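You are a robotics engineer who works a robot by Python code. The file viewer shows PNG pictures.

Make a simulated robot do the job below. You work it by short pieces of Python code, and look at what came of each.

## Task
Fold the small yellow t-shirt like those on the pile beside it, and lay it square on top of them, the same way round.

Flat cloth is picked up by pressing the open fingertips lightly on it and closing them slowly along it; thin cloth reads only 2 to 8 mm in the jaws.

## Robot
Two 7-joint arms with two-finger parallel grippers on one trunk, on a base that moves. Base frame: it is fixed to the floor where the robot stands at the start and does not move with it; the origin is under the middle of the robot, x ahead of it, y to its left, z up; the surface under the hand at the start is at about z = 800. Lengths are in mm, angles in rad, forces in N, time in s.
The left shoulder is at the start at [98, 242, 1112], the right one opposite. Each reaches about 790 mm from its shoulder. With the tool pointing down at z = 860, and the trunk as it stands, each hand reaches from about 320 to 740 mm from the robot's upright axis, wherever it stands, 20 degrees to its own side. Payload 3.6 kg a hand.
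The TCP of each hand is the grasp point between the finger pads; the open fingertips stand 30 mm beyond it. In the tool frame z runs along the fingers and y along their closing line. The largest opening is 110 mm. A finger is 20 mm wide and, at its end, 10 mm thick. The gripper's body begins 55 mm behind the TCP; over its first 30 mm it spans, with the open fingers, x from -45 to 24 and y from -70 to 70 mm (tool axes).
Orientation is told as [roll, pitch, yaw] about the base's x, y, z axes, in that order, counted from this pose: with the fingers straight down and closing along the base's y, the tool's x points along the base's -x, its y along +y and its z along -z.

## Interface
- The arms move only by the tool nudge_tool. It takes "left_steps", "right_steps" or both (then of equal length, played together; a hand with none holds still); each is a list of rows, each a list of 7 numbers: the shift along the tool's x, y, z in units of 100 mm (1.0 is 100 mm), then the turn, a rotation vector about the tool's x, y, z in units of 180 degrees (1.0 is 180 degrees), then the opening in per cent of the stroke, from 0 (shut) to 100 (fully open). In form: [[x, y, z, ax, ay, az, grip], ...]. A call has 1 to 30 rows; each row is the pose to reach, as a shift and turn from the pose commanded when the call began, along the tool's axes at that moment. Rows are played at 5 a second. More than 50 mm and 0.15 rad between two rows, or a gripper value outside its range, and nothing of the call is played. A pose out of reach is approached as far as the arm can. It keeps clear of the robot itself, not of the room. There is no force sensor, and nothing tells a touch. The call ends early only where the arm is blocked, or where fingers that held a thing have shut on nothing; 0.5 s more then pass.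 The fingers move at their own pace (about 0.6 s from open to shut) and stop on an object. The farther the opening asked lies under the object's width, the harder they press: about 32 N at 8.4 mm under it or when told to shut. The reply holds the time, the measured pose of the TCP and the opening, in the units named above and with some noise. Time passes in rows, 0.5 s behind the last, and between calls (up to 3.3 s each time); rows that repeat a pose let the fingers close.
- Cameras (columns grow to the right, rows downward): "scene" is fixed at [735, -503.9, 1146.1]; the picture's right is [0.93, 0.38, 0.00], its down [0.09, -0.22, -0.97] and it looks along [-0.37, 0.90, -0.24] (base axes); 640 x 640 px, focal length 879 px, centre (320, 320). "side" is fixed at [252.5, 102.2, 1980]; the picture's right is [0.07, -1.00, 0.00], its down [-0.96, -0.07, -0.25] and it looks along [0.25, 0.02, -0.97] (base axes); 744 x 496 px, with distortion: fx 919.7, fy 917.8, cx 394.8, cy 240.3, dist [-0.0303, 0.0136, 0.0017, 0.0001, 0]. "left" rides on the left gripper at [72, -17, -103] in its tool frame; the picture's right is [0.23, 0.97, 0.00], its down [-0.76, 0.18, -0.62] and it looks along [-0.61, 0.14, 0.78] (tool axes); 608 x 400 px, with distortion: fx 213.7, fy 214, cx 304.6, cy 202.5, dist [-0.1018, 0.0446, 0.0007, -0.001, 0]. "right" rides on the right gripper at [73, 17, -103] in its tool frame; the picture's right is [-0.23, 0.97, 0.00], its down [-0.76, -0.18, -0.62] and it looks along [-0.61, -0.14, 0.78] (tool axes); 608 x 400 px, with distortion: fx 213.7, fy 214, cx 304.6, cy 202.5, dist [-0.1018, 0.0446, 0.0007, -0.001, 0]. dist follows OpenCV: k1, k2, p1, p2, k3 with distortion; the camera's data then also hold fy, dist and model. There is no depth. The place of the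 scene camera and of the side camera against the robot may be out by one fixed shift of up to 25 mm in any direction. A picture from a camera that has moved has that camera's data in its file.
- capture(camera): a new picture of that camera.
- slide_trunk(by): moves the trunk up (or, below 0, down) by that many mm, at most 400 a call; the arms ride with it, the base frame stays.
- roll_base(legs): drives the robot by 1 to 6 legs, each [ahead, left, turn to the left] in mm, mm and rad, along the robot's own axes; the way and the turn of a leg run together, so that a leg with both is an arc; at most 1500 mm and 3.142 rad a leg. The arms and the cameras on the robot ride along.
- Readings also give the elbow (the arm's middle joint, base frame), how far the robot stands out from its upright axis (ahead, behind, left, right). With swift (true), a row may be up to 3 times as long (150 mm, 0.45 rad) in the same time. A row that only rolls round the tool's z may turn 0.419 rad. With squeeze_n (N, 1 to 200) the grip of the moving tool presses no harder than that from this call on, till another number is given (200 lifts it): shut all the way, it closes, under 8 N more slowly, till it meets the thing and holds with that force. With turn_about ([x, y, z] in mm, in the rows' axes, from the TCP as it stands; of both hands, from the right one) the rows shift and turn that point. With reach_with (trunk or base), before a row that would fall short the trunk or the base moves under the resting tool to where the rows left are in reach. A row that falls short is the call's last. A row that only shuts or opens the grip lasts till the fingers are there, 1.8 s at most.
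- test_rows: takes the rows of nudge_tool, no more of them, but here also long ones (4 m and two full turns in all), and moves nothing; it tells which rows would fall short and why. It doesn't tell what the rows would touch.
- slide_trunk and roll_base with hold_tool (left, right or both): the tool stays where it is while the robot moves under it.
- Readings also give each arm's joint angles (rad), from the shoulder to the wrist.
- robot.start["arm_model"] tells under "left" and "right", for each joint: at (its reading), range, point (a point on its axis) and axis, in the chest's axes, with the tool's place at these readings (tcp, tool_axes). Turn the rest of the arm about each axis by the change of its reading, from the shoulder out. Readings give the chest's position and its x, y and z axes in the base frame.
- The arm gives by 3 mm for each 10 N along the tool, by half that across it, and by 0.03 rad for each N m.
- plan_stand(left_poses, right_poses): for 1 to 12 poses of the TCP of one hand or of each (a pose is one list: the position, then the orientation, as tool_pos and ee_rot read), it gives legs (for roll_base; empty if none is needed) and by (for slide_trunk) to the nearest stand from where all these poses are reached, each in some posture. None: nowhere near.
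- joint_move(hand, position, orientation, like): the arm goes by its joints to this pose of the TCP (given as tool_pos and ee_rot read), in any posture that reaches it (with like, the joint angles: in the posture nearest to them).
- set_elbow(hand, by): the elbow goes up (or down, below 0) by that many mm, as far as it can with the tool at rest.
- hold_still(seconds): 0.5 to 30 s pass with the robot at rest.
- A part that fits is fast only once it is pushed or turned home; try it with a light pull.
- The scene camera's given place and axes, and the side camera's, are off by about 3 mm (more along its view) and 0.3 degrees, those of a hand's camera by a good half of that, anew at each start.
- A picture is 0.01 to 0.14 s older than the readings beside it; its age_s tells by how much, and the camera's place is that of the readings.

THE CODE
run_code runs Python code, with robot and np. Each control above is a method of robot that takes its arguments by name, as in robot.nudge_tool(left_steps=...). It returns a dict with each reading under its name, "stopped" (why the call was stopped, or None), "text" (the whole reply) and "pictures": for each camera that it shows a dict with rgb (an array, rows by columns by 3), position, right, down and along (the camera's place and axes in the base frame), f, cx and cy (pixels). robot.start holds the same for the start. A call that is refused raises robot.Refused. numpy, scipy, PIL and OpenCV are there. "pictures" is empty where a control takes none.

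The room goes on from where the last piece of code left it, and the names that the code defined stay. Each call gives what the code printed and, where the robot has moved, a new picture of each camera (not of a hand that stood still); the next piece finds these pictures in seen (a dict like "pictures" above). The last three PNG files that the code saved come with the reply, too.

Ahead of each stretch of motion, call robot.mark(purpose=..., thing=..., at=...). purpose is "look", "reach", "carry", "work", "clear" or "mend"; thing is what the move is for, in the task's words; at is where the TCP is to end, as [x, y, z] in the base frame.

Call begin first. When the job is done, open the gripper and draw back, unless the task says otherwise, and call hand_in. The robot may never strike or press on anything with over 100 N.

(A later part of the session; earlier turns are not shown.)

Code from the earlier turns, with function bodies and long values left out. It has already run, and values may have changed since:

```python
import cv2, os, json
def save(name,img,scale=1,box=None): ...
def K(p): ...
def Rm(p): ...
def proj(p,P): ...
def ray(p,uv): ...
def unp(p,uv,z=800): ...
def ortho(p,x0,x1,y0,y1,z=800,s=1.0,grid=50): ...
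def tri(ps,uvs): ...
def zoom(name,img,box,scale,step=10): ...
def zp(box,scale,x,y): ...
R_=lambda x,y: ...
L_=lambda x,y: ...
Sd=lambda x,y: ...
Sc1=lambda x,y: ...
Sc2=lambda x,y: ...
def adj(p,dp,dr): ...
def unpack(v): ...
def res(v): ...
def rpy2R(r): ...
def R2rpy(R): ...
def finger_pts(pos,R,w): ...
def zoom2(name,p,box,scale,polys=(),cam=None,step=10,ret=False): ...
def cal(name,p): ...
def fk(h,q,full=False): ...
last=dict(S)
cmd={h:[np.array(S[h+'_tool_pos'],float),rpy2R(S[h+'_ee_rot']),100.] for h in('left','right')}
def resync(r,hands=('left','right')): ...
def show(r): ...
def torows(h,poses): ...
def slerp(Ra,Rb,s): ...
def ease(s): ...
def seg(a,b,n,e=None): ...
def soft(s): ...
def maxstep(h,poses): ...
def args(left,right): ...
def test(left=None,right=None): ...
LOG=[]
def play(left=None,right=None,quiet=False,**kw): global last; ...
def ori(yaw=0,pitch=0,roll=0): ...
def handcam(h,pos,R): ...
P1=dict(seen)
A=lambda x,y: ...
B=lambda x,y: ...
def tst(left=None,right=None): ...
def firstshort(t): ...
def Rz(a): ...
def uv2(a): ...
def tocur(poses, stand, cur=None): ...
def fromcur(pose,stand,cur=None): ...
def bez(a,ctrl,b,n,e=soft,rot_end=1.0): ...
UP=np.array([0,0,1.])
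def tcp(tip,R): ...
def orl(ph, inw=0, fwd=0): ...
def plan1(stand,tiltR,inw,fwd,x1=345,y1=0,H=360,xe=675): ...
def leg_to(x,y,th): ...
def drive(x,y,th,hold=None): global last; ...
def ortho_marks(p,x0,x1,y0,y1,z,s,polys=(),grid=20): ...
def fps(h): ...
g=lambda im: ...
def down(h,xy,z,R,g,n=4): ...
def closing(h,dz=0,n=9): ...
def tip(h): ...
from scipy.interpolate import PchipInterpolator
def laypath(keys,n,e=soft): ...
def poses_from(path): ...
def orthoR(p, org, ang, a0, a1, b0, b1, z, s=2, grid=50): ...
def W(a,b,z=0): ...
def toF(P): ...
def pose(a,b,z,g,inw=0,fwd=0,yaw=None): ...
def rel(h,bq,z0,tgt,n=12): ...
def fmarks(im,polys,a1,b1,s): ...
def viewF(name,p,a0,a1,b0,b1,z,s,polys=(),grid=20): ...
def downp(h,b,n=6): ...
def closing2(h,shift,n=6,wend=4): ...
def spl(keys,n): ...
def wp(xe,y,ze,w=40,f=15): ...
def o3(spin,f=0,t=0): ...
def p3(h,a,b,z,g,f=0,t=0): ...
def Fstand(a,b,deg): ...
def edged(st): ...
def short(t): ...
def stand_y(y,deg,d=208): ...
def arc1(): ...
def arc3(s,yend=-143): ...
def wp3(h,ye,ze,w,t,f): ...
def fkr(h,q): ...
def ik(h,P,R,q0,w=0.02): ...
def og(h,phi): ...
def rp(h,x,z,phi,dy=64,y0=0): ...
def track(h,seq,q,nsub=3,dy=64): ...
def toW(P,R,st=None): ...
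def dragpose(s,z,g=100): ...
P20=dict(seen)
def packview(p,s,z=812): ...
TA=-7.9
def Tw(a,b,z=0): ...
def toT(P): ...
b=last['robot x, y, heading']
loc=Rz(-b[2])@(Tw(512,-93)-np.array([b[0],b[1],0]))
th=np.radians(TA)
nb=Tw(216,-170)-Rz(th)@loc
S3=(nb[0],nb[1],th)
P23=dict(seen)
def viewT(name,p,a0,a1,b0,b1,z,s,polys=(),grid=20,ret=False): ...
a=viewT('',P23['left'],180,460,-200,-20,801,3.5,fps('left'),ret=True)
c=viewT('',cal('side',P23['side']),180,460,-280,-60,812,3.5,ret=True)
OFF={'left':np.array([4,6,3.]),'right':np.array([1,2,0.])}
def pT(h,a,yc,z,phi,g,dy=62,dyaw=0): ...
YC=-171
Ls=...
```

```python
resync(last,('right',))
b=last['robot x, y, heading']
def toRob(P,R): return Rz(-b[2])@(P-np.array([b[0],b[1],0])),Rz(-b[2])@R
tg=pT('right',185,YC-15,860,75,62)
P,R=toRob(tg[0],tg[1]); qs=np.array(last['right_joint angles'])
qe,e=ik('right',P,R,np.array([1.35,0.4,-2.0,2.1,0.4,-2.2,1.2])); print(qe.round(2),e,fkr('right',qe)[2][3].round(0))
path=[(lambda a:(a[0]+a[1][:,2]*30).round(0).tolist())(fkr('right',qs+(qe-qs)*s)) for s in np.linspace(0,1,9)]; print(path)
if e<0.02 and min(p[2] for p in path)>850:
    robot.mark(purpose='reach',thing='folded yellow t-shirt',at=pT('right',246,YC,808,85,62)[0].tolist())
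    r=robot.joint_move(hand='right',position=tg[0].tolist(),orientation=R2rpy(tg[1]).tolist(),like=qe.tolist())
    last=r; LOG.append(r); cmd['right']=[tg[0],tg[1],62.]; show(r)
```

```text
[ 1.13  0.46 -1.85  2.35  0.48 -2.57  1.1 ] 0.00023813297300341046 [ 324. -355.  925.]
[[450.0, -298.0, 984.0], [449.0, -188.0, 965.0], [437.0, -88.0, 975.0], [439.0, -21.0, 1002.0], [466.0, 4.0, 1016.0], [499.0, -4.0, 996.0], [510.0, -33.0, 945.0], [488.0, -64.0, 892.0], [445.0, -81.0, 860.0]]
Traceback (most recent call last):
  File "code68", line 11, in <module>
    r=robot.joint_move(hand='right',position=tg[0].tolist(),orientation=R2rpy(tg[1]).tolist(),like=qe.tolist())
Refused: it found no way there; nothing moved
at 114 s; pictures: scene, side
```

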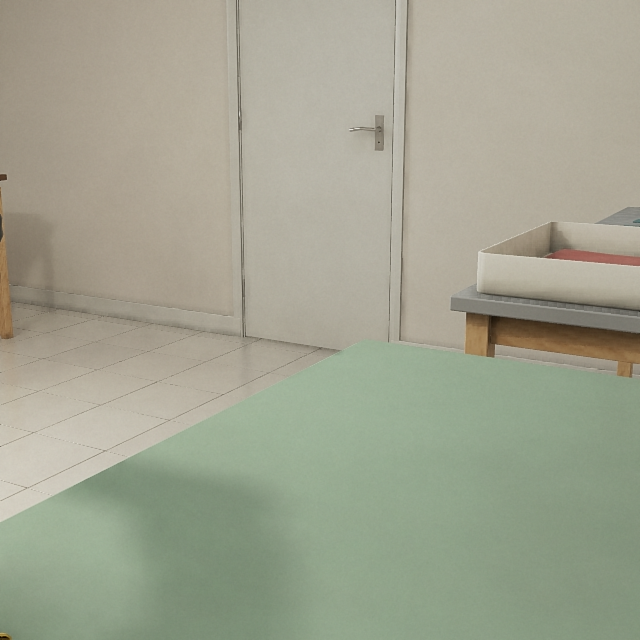

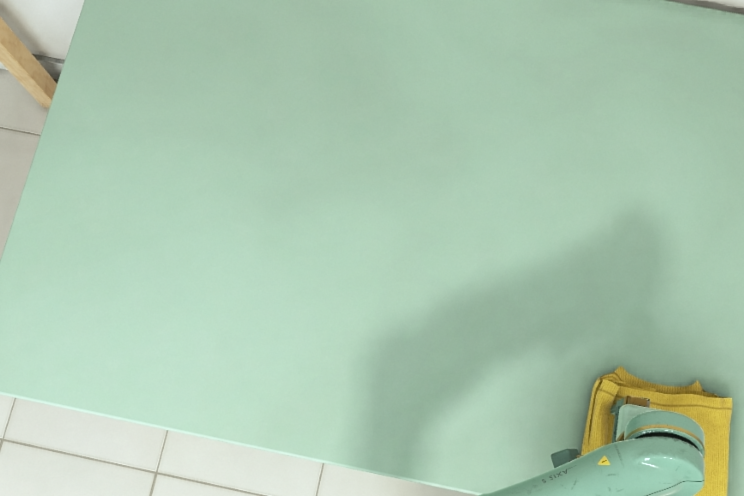

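```python
def segd(p,a,c):
    d=c-a; t=np.clip((p-a)@d/(d@d),0,1); return np.linalg.norm(p-a-t*d)
qL=np.array(last['left_joint angles']); PL,RLm,ptsL=fkr('left',qL)
cands=[]
for x,y,z,phi in [(470,-200,900,45),(460,-180,930,35),(470,-170,880,55),(480,-150,870,65),(470,-230,880,45),(480,-130,860,70),(450,-250,900,30)]:
    R=og('right',phi); P=tcp([x,y,z],R)
    qe,e=ik('right',P,R,np.array([1.6,0.6,-1.8,2.2,1.4,-2.0,0.9]))
    fk_=[fkr('right',qs+(qe-qs)*s) for s in np.linspace(0,1,21)]
    dev=max(segd(a[0],fk_[0][0],P) for a in fk_); zmin=min((a[0]+a[1][:,2]*30)[2] for a in fk_); xmax=max((a[0]+a[1][:,2]*30)[0] for a in fk_)
    cl=min(min(segd(pt,ptsL[3],ptsL[5]),segd(pt,ptsL[5],PL)) for a in fk_ for pt in(a[0]+a[1][:,2]*30,a[0]+a[1]@[73,17,-103]))
    print((x,y,z,phi),qe.round(2),round(e,3),'dev',round(dev),'zmin',round(zmin),'xmax',round(xmax),'clear',round(cl)); cands.append((P,R,qe))
```

```text
(470, -200, 900, 45) [ 1.72  0.96 -1.74  2.51  1.17 -1.82  0.64] 0.135 dev 217 zmin 897 xmax 534 clear 154
(460, -180, 930, 35) [ 1.81  0.9  -1.59  2.51  1.58 -1.92  0.66] 0.0 dev 221 zmin 930 xmax 532 clear 158
(470, -170, 880, 55) [ 1.63  0.79 -1.92  2.51  0.89 -2.04  0.95] 0.117 dev 197 zmin 875 xmax 522 clear 131
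(480, -150, 870, 65) [ 1.54  0.7  -2.02  2.48  0.67 -2.2   1.09] 0.0 dev 180 zmin 870 xmax 519 clear 126
(470, -230, 880, 45) [ 1.68  1.1  -1.8   2.51  1.   -1.65  0.51] 0.119 dev 210 zmin 876 xmax 533 clear 170
(480, -130, 860, 70) [ 1.48  0.6  -2.06  2.4   0.62 -2.32  1.2 ] 0.0 dev 171 zmin 860 xmax 525 clear 115
(450, -250, 900, 30) [ 1.73  1.2  -1.6   2.51  1.49 -1.7   0.31] 0.0 dev 225 zmin 900 xmax 539 clear 199
at 114 s; pictures: none, as the robot has not moved
```

```python
resync(last,('left',)); cmd['left'][0][2]-=1.9
t0=toT(tip('left')); print(t0)
ya=t0[1]-6-62
def keypath(h,keys,n,e=soft,wrot=2.5):
    keys=np.array(keys,float) # a,yc,z,phi,g,dyaw
    d=np.diff(keys,axis=0); L=np.r_[0,np.cumsum(np.sqrt(d[:,0]**2+d[:,1]**2+d[:,2]**2+(wrot*d[:,3])**2))]
    f=PchipInterpolator(L,keys); out=[]
    for i in range(1,n+1):
        k=f(e(i/n)*L[-1]); out.append(pT(h,k[0],k[1],k[2],k[3],k[4],62,k[5]))
    return out
keys=[(t0[0]-4,ya,t0[2]-3,0,100,1.9),(t0[0]-6,ya,845,0,100,1.9),(295,YC,885,15,85,1),(235,YC,893,48,68,0),(200,YC,855,74,60,0),(198,YC,809,85,60,0)]
Lp=keypath('left',keys,18); print(maxstep('left',Lp))
def lowtips(ps):
    o=[]
    for p,R,g in ps:
        f=np.vstack(finger_pts(p,R,g*1.1)); T=toT(f); k=np.argmin(T[:,2]); o.append((int(T[k,0]),int(T[k,2])))
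    return o
print(lowtips(Lp))
t=tst(Lp,None); print(t)
if t.startswith('every') and maxstep('left',Lp)[1]<0.15:
    robot.mark(purpose='reach',thing='folded yellow t-shirt',at=pT('left',246,YC,808,85,62)[0].tolist())
    r=play(Lp,None)
```

```text
[ 326.71516501 -111.33203446  808.30024   ]
(np.float64(19.4), 0.138)
[(269, 820), (269, 834), (257, 848), (254, 861), (249, 870), (242, 873), (235, 871), (226, 868), (217, 865), (209, 862), (203, 857), (197, 847), (192, 833), (191, 820), (193, 807), (195, 793), (196, 780), (198, 769)]
every row is in reach
t 118.2 stopped None
left [ 156.4 -125.7  816.3] d [ 0.1 -0.   1.7] rpy [1.484, 0.004, -1.709] w 66.4 q [1.176, 0.328, -2.08, 2.054, 0.372, -2.576, 1.346] elb [100.0, 141.9, 925.0]
right [ 116.1 -486.1 1010. ] d [ 0.7  0.3 -0.3] rpy [0.003, -0.344, 0.126] w 69.0 q [2.536, 1.302, -2.096, 2.297, -1.991, 1.588, -2.906] elb [-167.1, -683.0, 1173.0]
base [-279.0, -128.3, -0.138] chest [-199.6, -137.9, 1115.4] [0.9664, -0.1343, -0.2194] trunk [-229.0, 535.0] out [470.0, 300.0, 380.0, 610.0]
at 118 s; pictures: scene, left, side
```

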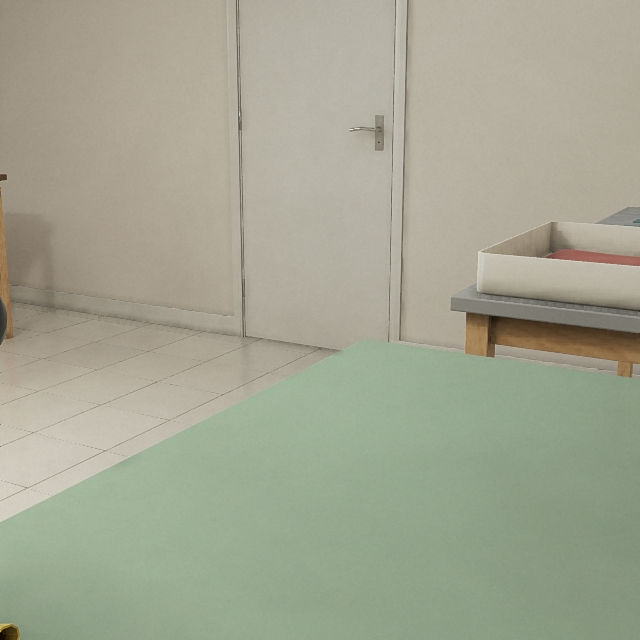

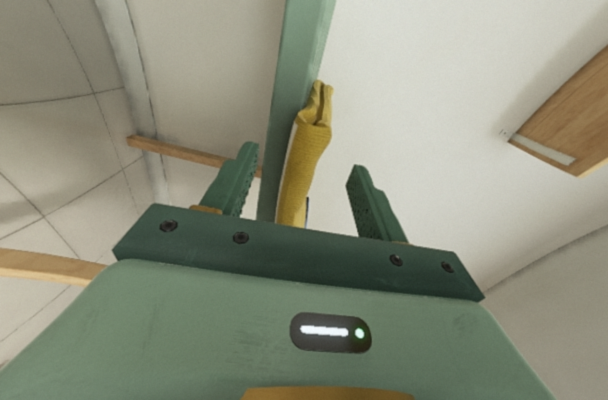

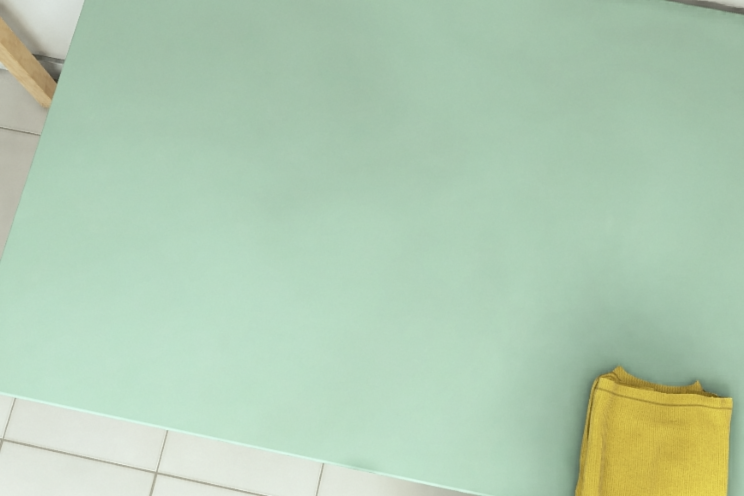

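```python
qL=np.array(last['left_joint angles']); PL,RLm,ptsL=fkr('left',qL); qs=np.array(last['right_joint angles'])
done=False
for x,y,z,phi in [(475,-135,862,70),(480,-150,870,65),(470,-170,885,52)]:
    R=og('right',phi); P=tcp([x,y,z],R)
    qe,e=ik('right',P,R,np.array([1.4,0.6,-1.9,2.2,0.8,-2.0,0.9]))
    fk_=[fkr('right',qs+(qe-qs)*s) for s in np.linspace(0,1,21)]
    dev=max(segd(a[0],fk_[0][0],P) for a in fk_)
    cl=min(min(segd(pt,ptsL[3],ptsL[5]),segd(pt,ptsL[5],PL)) for a in fk_ for pt in(a[0]+a[1][:,2]*30,a[0]+a[1]@[73,17,-103]))
    print(qe.round(2),round(e,3),round(dev),round(cl))
    Pw,Rw=toW(P,R)
    try:
        robot.mark(purpose='reach',thing='folded yellow t-shirt',at=pT('right',246,YC,808,85,62)[0].tolist())
        r=robot.joint_move(hand='right',position=Pw.tolist(),orientation=R2rpy(Rw).tolist(),like=qe.tolist())
        last=r; LOG.append(r); cmd['right']=[Pw,Rw,62.]; show(r); done=True; break
    except robot.Refused as ex: print('refused',ex)
```

```text
[ 1.34  0.67 -1.92  2.43  0.5  -2.27  1.03] 0.0 174 203
t 122.9 stopped None
left [ 156.3 -125.5  816.4] d [-0.   0.2  1.8] rpy [1.482, 0.002, -1.709] w 66.4 q [1.176, 0.328, -2.08, 2.054, 0.374, -2.576, 1.346] elb [100.0, 141.9, 925.0]
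right [ 144.9 -323.8  872. ] d [-0.1 -0.3 -0.3] rpy [-1.222, 0.002, 1.431] w 69.0 q [1.386, 0.658, -1.972, 2.429, 0.536, -2.299, 1.091] elb [-2.0, -580.3, 996.8]
base [-279.0, -128.3, -0.138] chest [-199.9, -137.6, 1115.5] [0.9664, -0.1343, -0.219] trunk [-229.0, 535.0] out [490.0, 300.0, 380.0, 480.0]
at 123 s; pictures: scene, right, side
```

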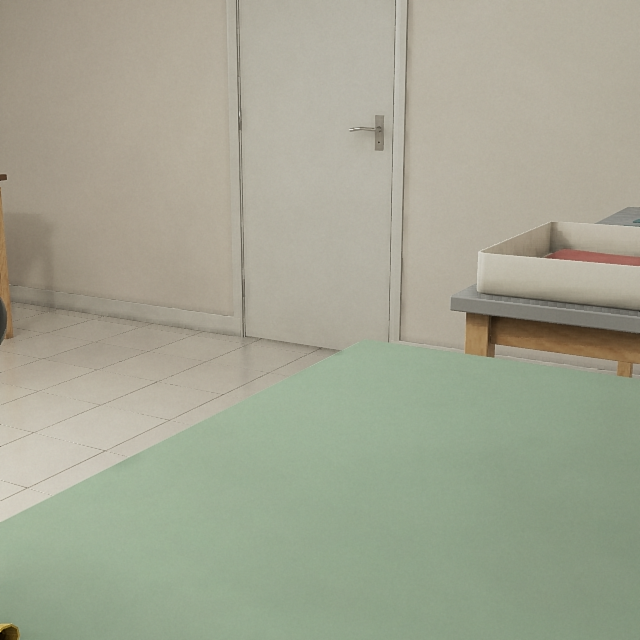

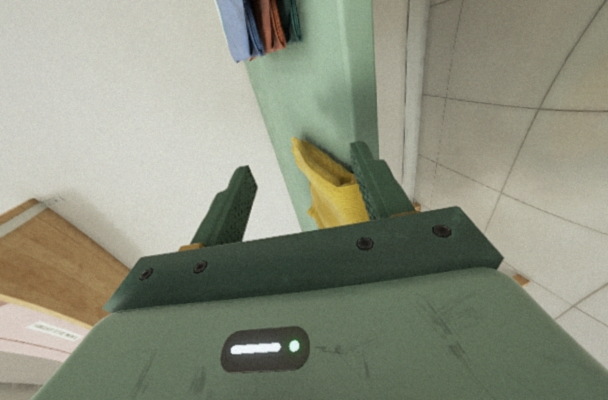

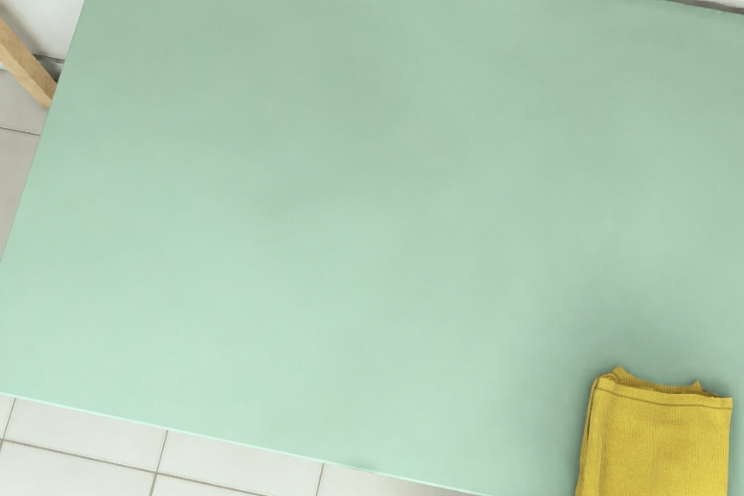

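```python
pl=robot.capture(camera='left')['pictures']['left']; pr=robot.capture(camera='right')['pictures']['right']; psd=robot.capture(camera='side')['pictures']['side']
oL=OFF['left']
polys=[np.array([Tw(251+oL[0],y,798+oL[2]) for y in np.linspace(-20,-400,20)]*1)[list(range(20))+list(range(19,-1,-1))],np.array([Tw(220+oL[0],y,808+oL[2]) for y in np.linspace(-75,-256,10)])[list(range(10))+list(range(9,-1,-1))]]
zoom2('z1.png',pl,(220,20,400,240),5,polys)
viewT('z2.png',cal('side',psd),260,460,-280,-60,812,4)
Ls=[pT('left',198,YC,809,85,60),pT('left',198,YC,809,85,60),pT('left',246,YC,808,85,60),pT('left',246,YC,808,85,0),pT('left',262,YC,860,75,0),pT('left',280,YC,950,50,0),pT('left',250,YC,1040,30,0),pT('left',110,YC,1095,12,0)]
Rs=[pT('right',195,YC-30,835,80,60),pT('right',198,YC,809,85,60),pT('right',246,YC,808,85,60),pT('right',246,YC,808,85,0),pT('right',262,YC,860,75,0),pT('right',280,YC,950,50,0),pT('right',250,YC,1040,30,0),pT('right',110,YC,1095,12,0)]
print(short(tst(Ls,Rs)))
for ax in (-40,-70):
    st=Tw(ax,-463); st=(st[0],st[1],np.radians(TA))
    D={h:[pT(h,320,-463,1085,12,0),pT(h,380,-463,1040,5,0),pT(h,450,-463,960,-10,0),pT(h,505,-463,880,-30,0),pT(h,540,-463,900,-20,40)] for h in('left','right')}
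    print(ax,short(tst(Ls[:7]+tocur(D['left'],st),Rs[:7]+tocur(D['right'],st))))
```

```text
every row is in reach
-40 every row is in reach
-70 left hand would fall short: row 11, 12 (row 11: the arm is stretched; short by 12.0 mm and 0.035 rad) | right hand would fall short: row 11, 12 (row 11: the arm is stretched; short by 11.0 mm and 0.035 rad)
at 123 s; pictures: scene, side, z1.png, z2.png
```

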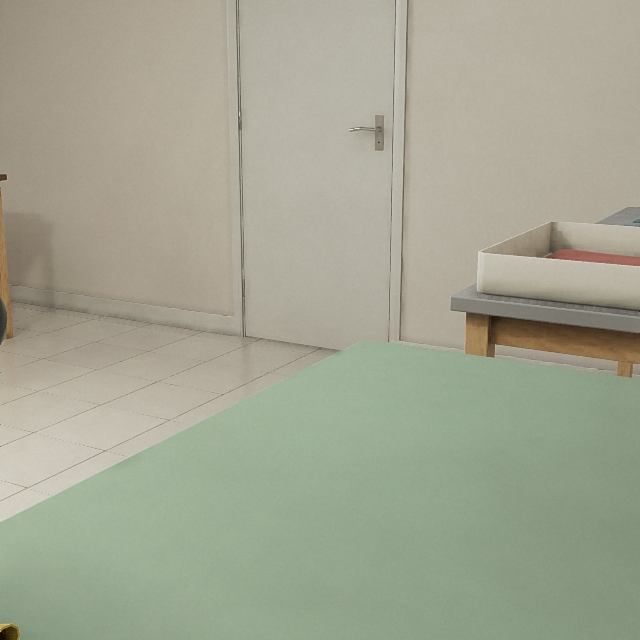

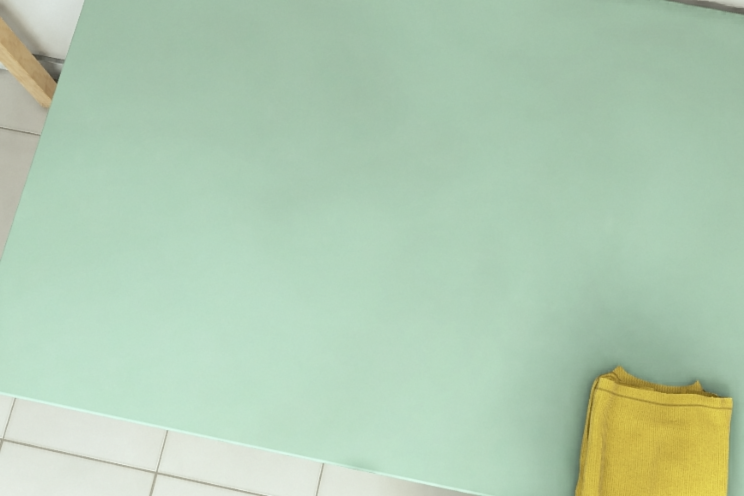

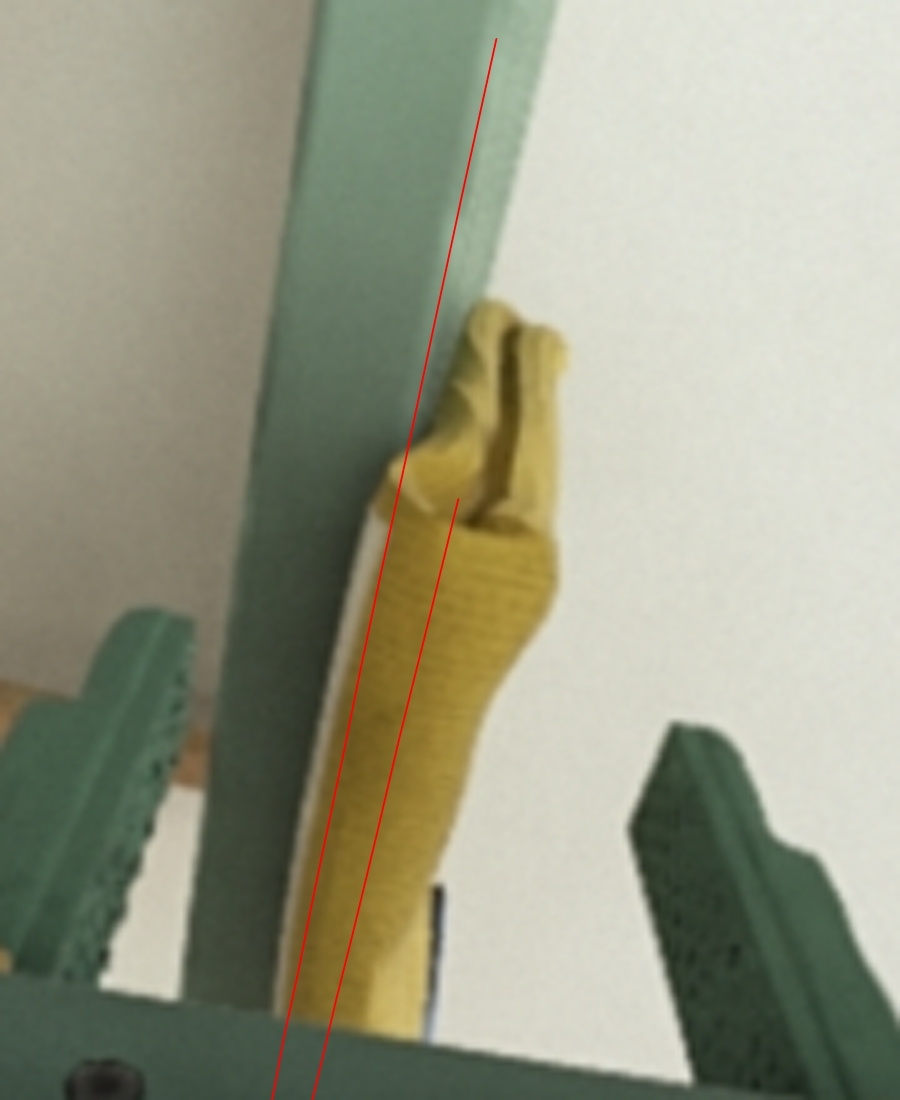

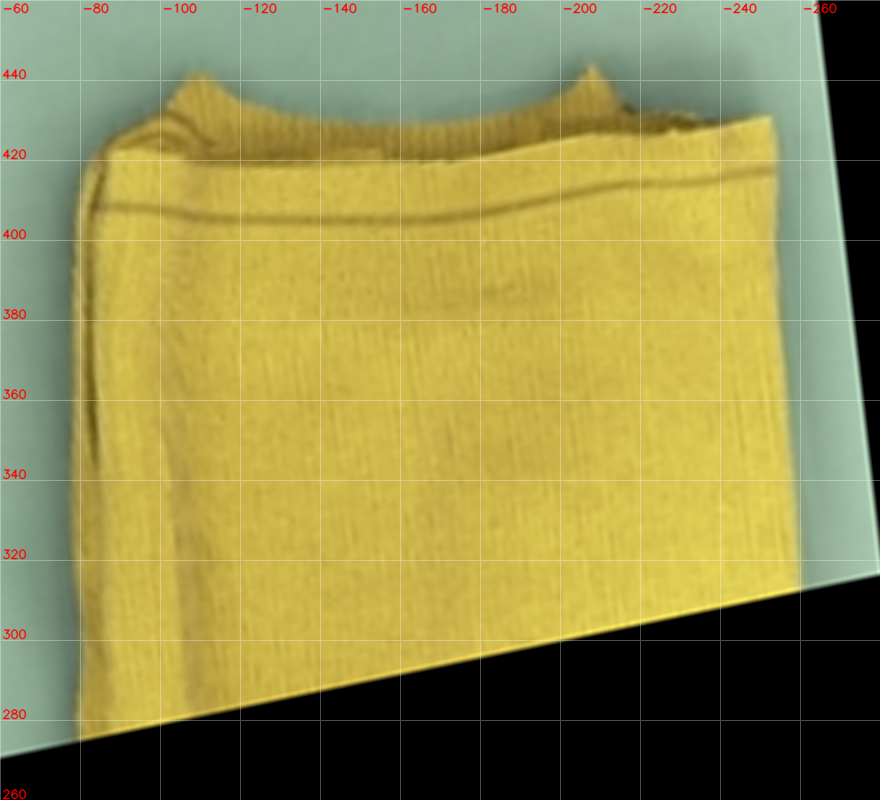

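```python
YC=-170
t0=toT(tip('right')); print(t0)
keysR=[(t0[0]-1,t0[1]-2+62,t0[2],70,62,0),(203,YC-40,838,79,60,0),(198,YC-8,811,84,60,0),(208,YC,806,85,58,0),(245,YC,806,85,52,0)]
Rp=keypath('right',keysR,13,wrot=1.5)
aR=[toT(p+R[:,2]*30)[0]-1 for p,R,g in Rp]
Lp=[]
for i,a_ in enumerate(aR):
    k=0 if i<6 else max(0,(a_-198)/47); Lp.append(pT('left',198+47*k,YC-1*(1-min(1,i/6)),809-4*min(1,i/6),85,60-8*k))
print(maxstep('left',Lp),maxstep('right',Rp),lowtips(Rp))
t=tst(Lp,Rp); print(t)
if t.startswith('every'):
    robot.mark(purpose='reach',thing='folded yellow t-shirt',at=Rp[-1][0].tolist())
    r=play(Lp,Rp)
```

```text
[ 216.26592812 -300.48591134  862.        ]
(np.float64(10.1), 0.0) (np.float64(14.2), 0.038) [(200, 816), (198, 812), (197, 806), (196, 799), (195, 791), (194, 782), (194, 774), (195, 767), (205, 764), (215, 765), (225, 766), (235, 766), (242, 767)]
every row is in reach
t 126.1 stopped None
left [ 204.  -130.9  812.6] d [1.  0.2 2. ] rpy [1.482, 0.002, -1.707] w 57.4 q [1.255, 0.335, -2.061, 1.957, 0.29, -2.332, 1.239] elb [113.9, 142.0, 944.0]
right [ 182.6 -257.2  808.9] d [0.1 0.3 0.3] rpy [-1.482, 0.0, 1.429] w 57.0 q [1.237, 0.347, -2.059, 1.958, 0.271, -2.332, 1.237] elb [21.9, -494.9, 939.9]
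base [-279.0, -128.3, -0.138] chest [-199.6, -137.7, 1115.1] [0.9663, -0.1343, -0.2196] trunk [-229.0, 535.0] out [510.0, 300.0, 380.0, 390.0]
at 126 s; pictures: scene, right, left, side
```

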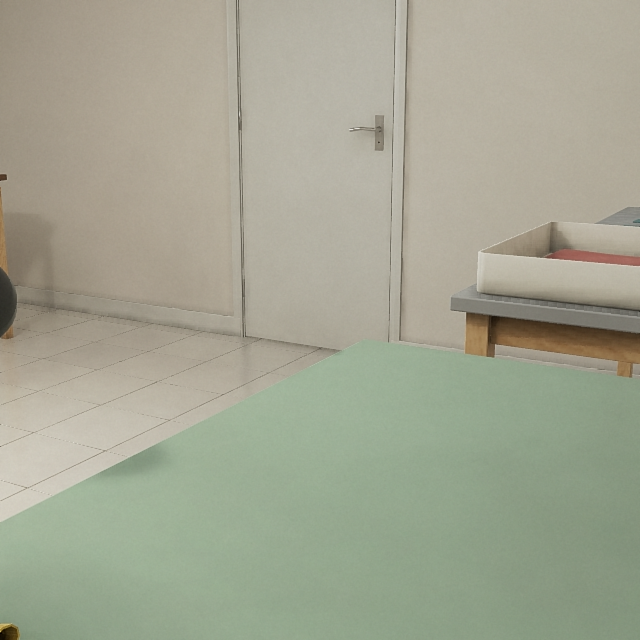

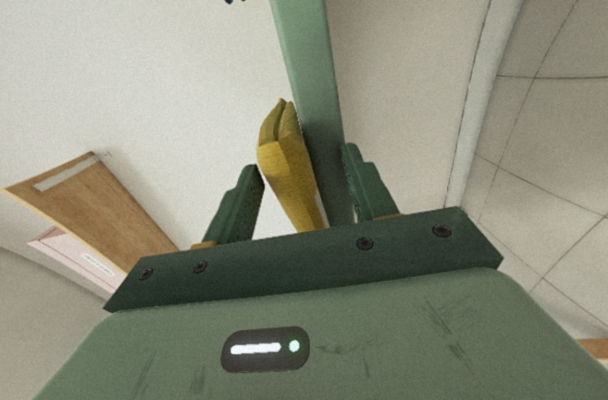

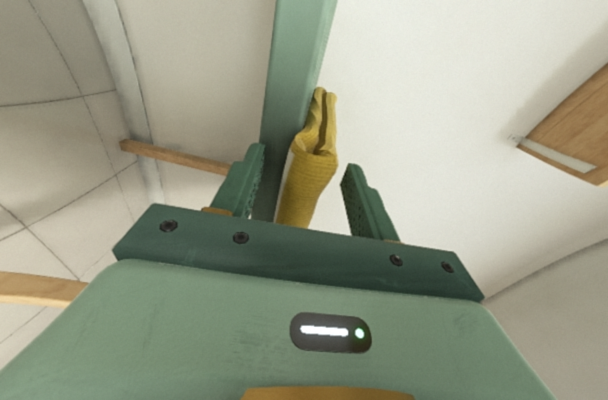

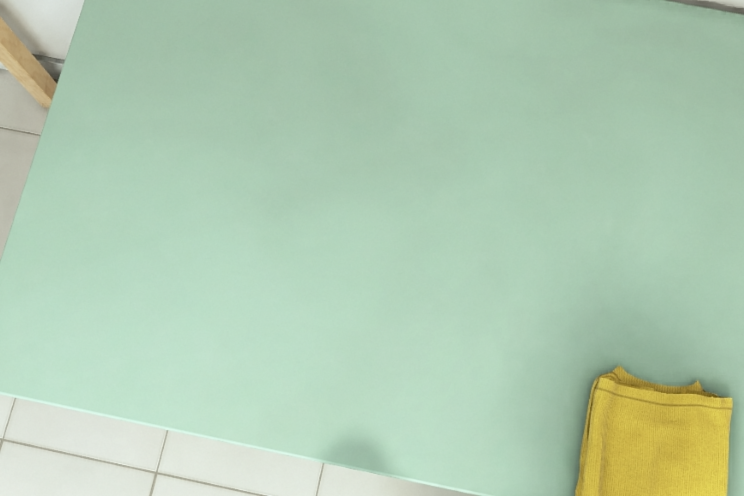

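```python
P24=dict(seen)
Lp=[pT('left',245,YC,z,85,g) for z,g in[(805.3,36),(805.6,22),(806,11),(806,0)]]
Rp=[pT('right',245,YC,z,85,g) for z,g in[(806.5,36),(807,22),(807.5,11),(808,0)]]
robot.mark(purpose='carry',thing='folded yellow t-shirt',at=Rp[-1][0].tolist())
r=play(Lp,Rp)
P25={k:robot.capture(camera=k)['pictures'][k] for k in('left','right')}
zoom('z1.png',P25['left']['rgb'],(240,70,380,230),6)
zoom('z2.png',P25['right']['rgb'],(230,70,370,230),6)
```

```text
t 137.3 stopped None
left [ 203.8 -131.   813. ] d [0.8 0.1 1.4] rpy [1.48, 0.002, -1.709] w 8.1 q [1.255, 0.337, -2.058, 1.958, 0.29, -2.33, 1.236] elb [113.9, 142.0, 944.0]
right [ 182.6 -257.6  810.8] d [ 0.1 -0.1  0.2] rpy [-1.478, 0.0, 1.431] w 7.8 q [1.239, 0.351, -2.056, 1.967, 0.272, -2.33, 1.23] elb [22.0, -496.0, 941.1]
base [-279.0, -128.3, -0.138] chest [-199.6, -137.7, 1115.1] [0.9663, -0.1343, -0.2196] trunk [-229.0, 535.0] out [510.0, 300.0, 380.0, 390.0]
at 138 s; pictures: scene, right, left, side, z1.png, z2.png
```

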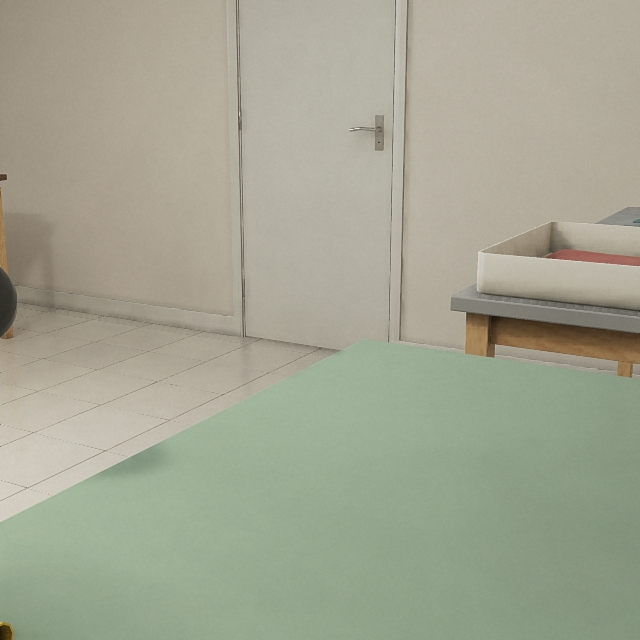

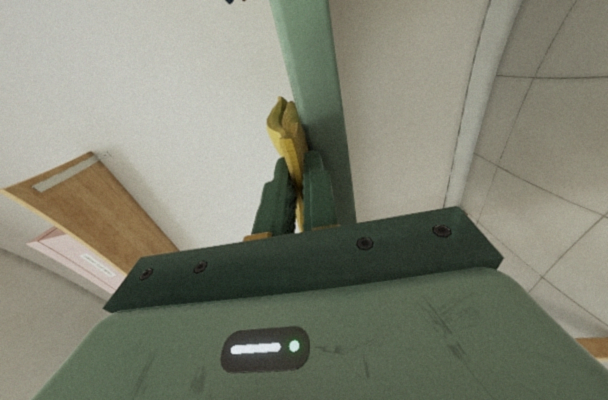

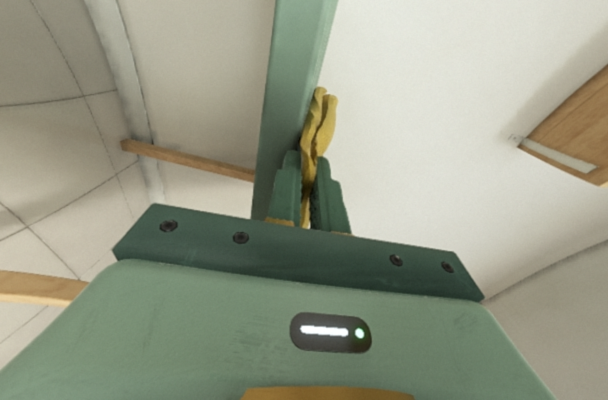

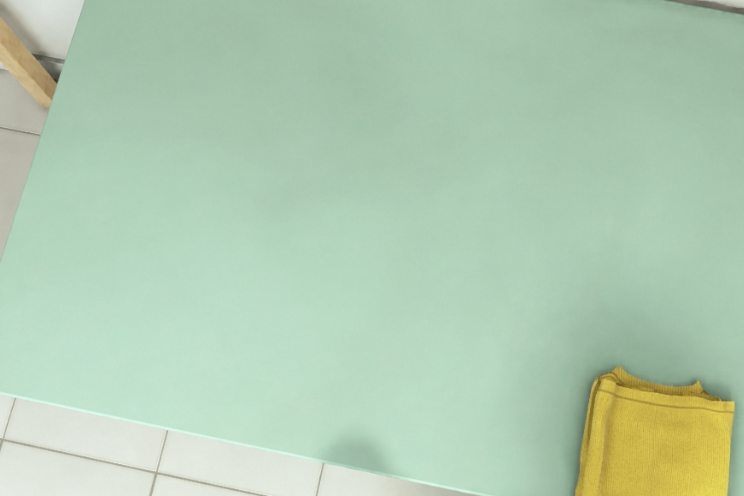

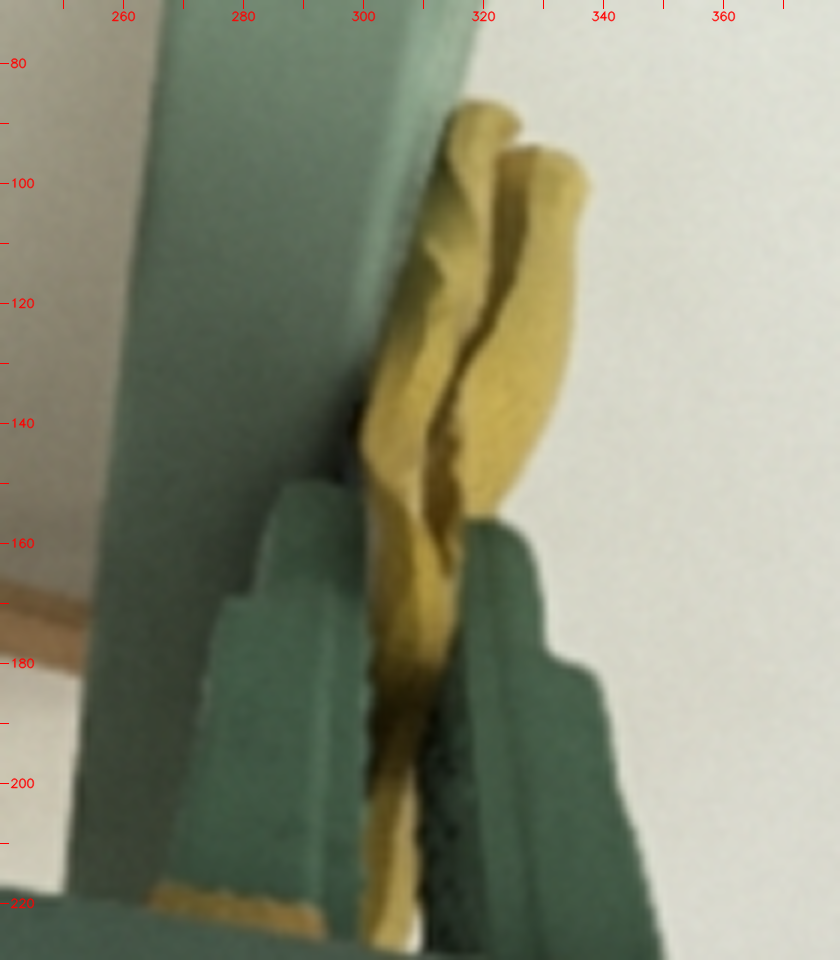

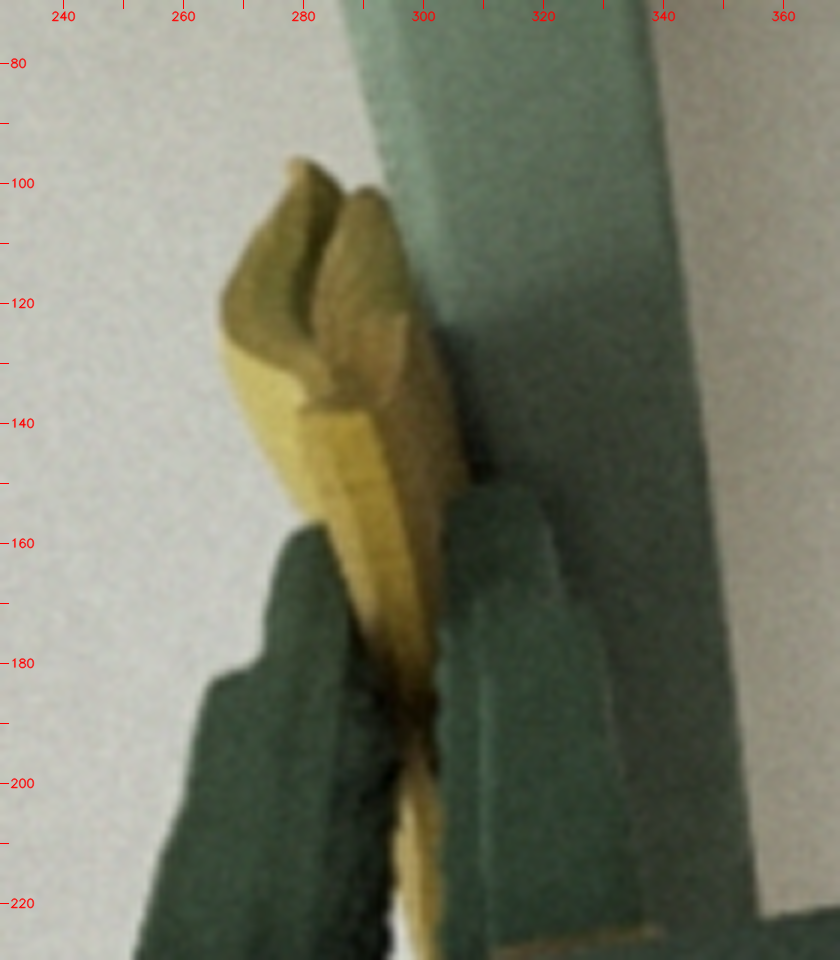

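```python
ims=[viewT('',p,280,560,-580,-340,z,2.4,ret=True) for p,z in((P1['right'],855),(P20['right'],855),(P23['right'],855))]
save('z1.png',np.hstack(ims))
A=lambda x,y: zp((210,60),7,x,y); C=lambda x,y: zp((150,60),3,x,y)
for n,a,c in [('tipL',A(145,395),C(521,281)),('tipR',A(230,790),C(321,287)),('sun',A(793,603),C(423,438)),('shoulderL',A(205,185),C(586,296)),('whiteL',A(1022,317),C(511,473)),('foldL',A(1163,192),C(539,482)),('foldR',A(1050,893),C(322,494)),('orange tipL',A(142,375),C(512,242))]:
    X,e=tri([P1['right'],P23['right']],[a,c]); print(n,toT(X).round(1),e)
```

```text
tipL [ 309.9 -417.   849.1] [array([0.3, 0.6]), array([ 0.6, -0.2])]
tipR [ 310.9 -517.8  848.7] [array([0.2, 0.5]), array([ 0.5, -0.3])]
sun [ 454.1 -467.3  851.3] [array([0.2, 0.9]), array([ 0.6, -0.4])]
shoulderL [ 329.1 -376.8  841.9] [array([0.6, 1.1]), array([ 1. , -0.3])]
whiteL [ 498.8 -401.2  857.8] [array([0.4, 1.5]), array([ 0.9, -0.4])]
foldL [ 525.  -376.3  853.7] [array([0.2, 0.8]), array([ 0.4, -0.2])]
foldR [ 526.1 -546.9  854.2] [array([0. , 0.3]), array([ 0.2, -0.1])]
orange tipL [ 302.9 -419.1  827.5] [array([0.5, 0.9]), array([ 0.9, -0.4])]
at 138 s; pictures: z1.png
```

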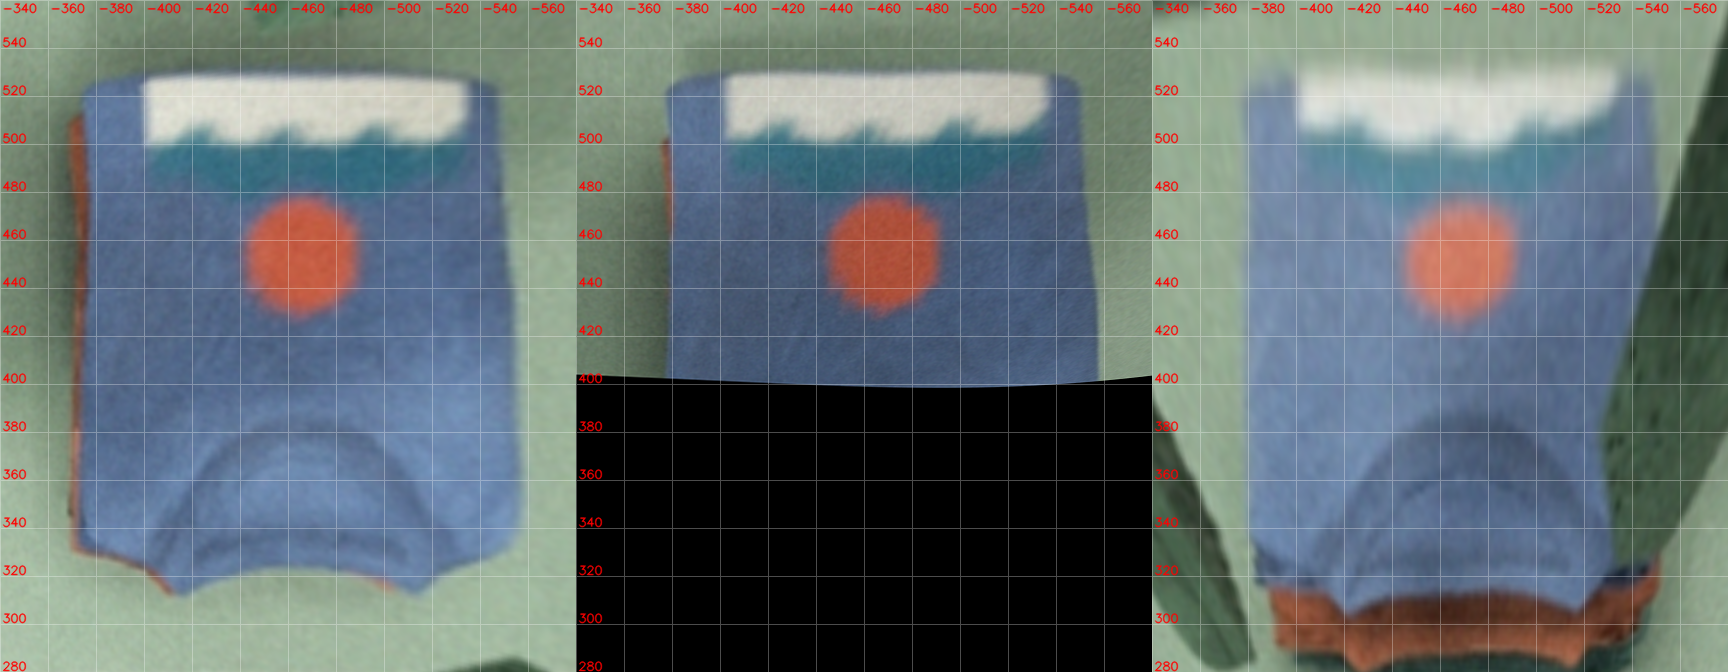

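```python
def lk(z0): return [(245,YC,z0,85,0,0),(247,YC,835,80,0,0),(256,YC,885,68,0,0),(260,YC,955,50,0,0),(235,YC,1025,33,0,0),(165,YC,1075,18,0,0),(72,YC,1092,6,0,0)]
n=24
Lp=keypath('left',lk(806),n,wrot=1.5); Rp=keypath('right',lk(808),n,wrot=1.5)
print(maxstep('left',Lp),maxstep('right',Rp))
st=Tw(-48,-467); st=(st[0],st[1],np.radians(TA))
D={h:[pT(h,272,-467,1020,0,0),pT(h,330,-467,985,-8,0),pT(h,400,-467,925,-18,0),pT(h,502,-467,872,-30,0),pT(h,545,-467,880,-12,40)] for h in('left','right')}
t=tst(Lp+tocur(D['left'],st),Rp+tocur(D['right'],st)); print(t)
if t.startswith('every'):
    robot.mark(purpose='carry',thing='folded yellow t-shirt',at=D['right'][3][0].tolist())
    r=play(Lp,Rp)
```

```text
(np.float64(22.9), 0.088) (np.float64(22.7), 0.088)
every row is in reach
t 143.0 stopped None
left [  58.5 -110.3 1126.2] d [0.3 0.7 1.4] rpy [0.108, 0.002, -1.71] w 7.8 q [2.276, 0.415, -1.283, 2.122, 2.859, -2.168, 0.99] elb [122.0, 163.0, 1257.1]
right [  37.5 -237.1 1122.6] d [-0.1  0.3  0.8] rpy [-0.105, 0.001, 1.428] w 7.4 q [2.267, 0.424, -1.279, 2.143, 2.857, -2.162, 1.004] elb [28.1, -516.9, 1254.0]
base [-279.0, -128.3, -0.138] chest [-199.5, -137.7, 1115.3] [0.9663, -0.1343, -0.2195] trunk [-229.0, 535.0] out [430.0, 300.0, 400.0, 410.0]
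at 143 s; pictures: scene, right, left, side
```

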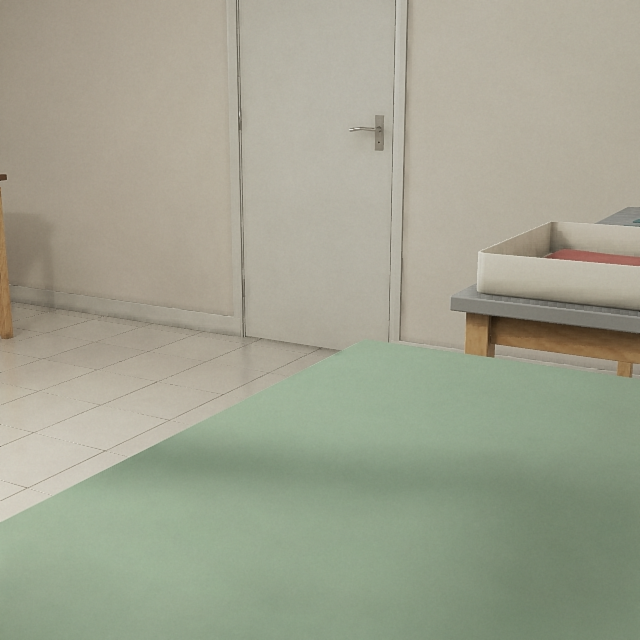

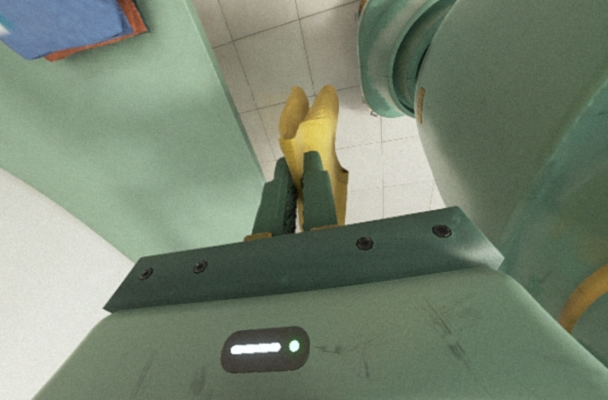

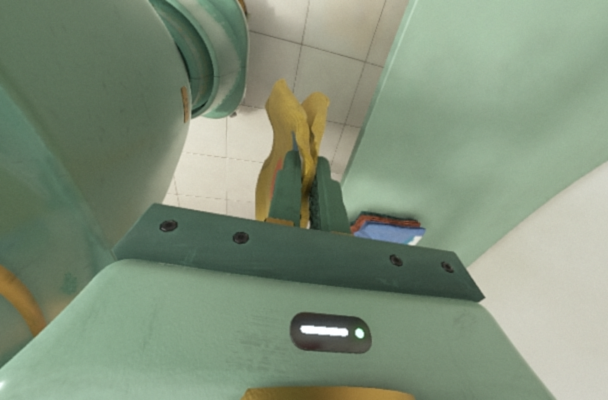

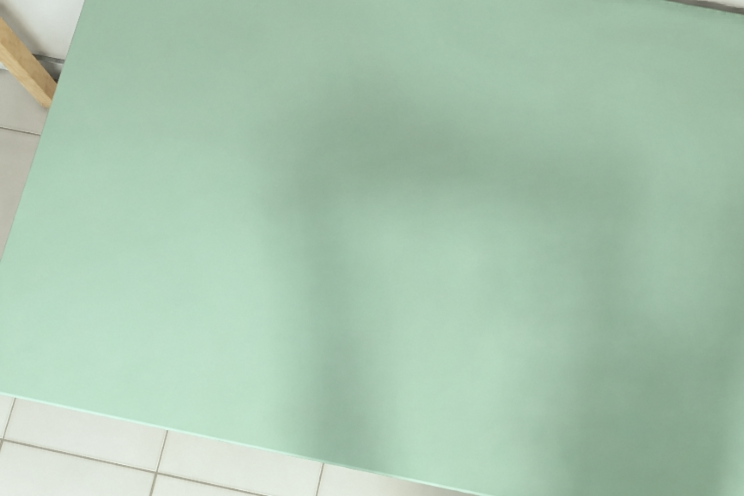

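```python
P26=dict(seen)
st=Tw(-50,-467); S4=(st[0],st[1],np.radians(TA))
robot.mark(purpose='carry',thing='folded yellow t-shirt',at=D['right'][3][0].tolist())
r=drive(*S4)
P27={k:robot.capture(camera=k)['pictures'][k] for k in('left','right')}
zoom('z1.png',P27['left']['rgb'],(220,50,480,240),4)
zoom('z2.png',P27['right']['rgb'],(130,50,390,240),4)
```

```text
leg [ 208.754 -301.546    0.   ]
t 146.7 stopped None
left [ 223.5 -437.7 1126.3] d [0.8 1.3 1.5] rpy [0.108, 0.002, -1.712] w 7.8 q [2.276, 0.415, -1.285, 2.121, 2.859, -2.168, 0.99] elb [289.1, -164.9, 1257.1]
right [ 202.5 -564.3 1122.2] d [0.7 1.  0.4] rpy [-0.104, 0.001, 1.424] w 7.4 q [2.265, 0.424, -1.279, 2.143, 2.855, -2.162, 1.004] elb [193.0, -845.1, 1254.1]
base [-114.5, -455.2, -0.141] chest [-34.5, -464.1, 1115.6] [0.966, -0.1372, -0.2189] trunk [-229.0, 534.0] out [430.0, 320.0, 400.0, 410.0]
at 147 s; pictures: scene, right, left, side, z1.png, z2.png
```

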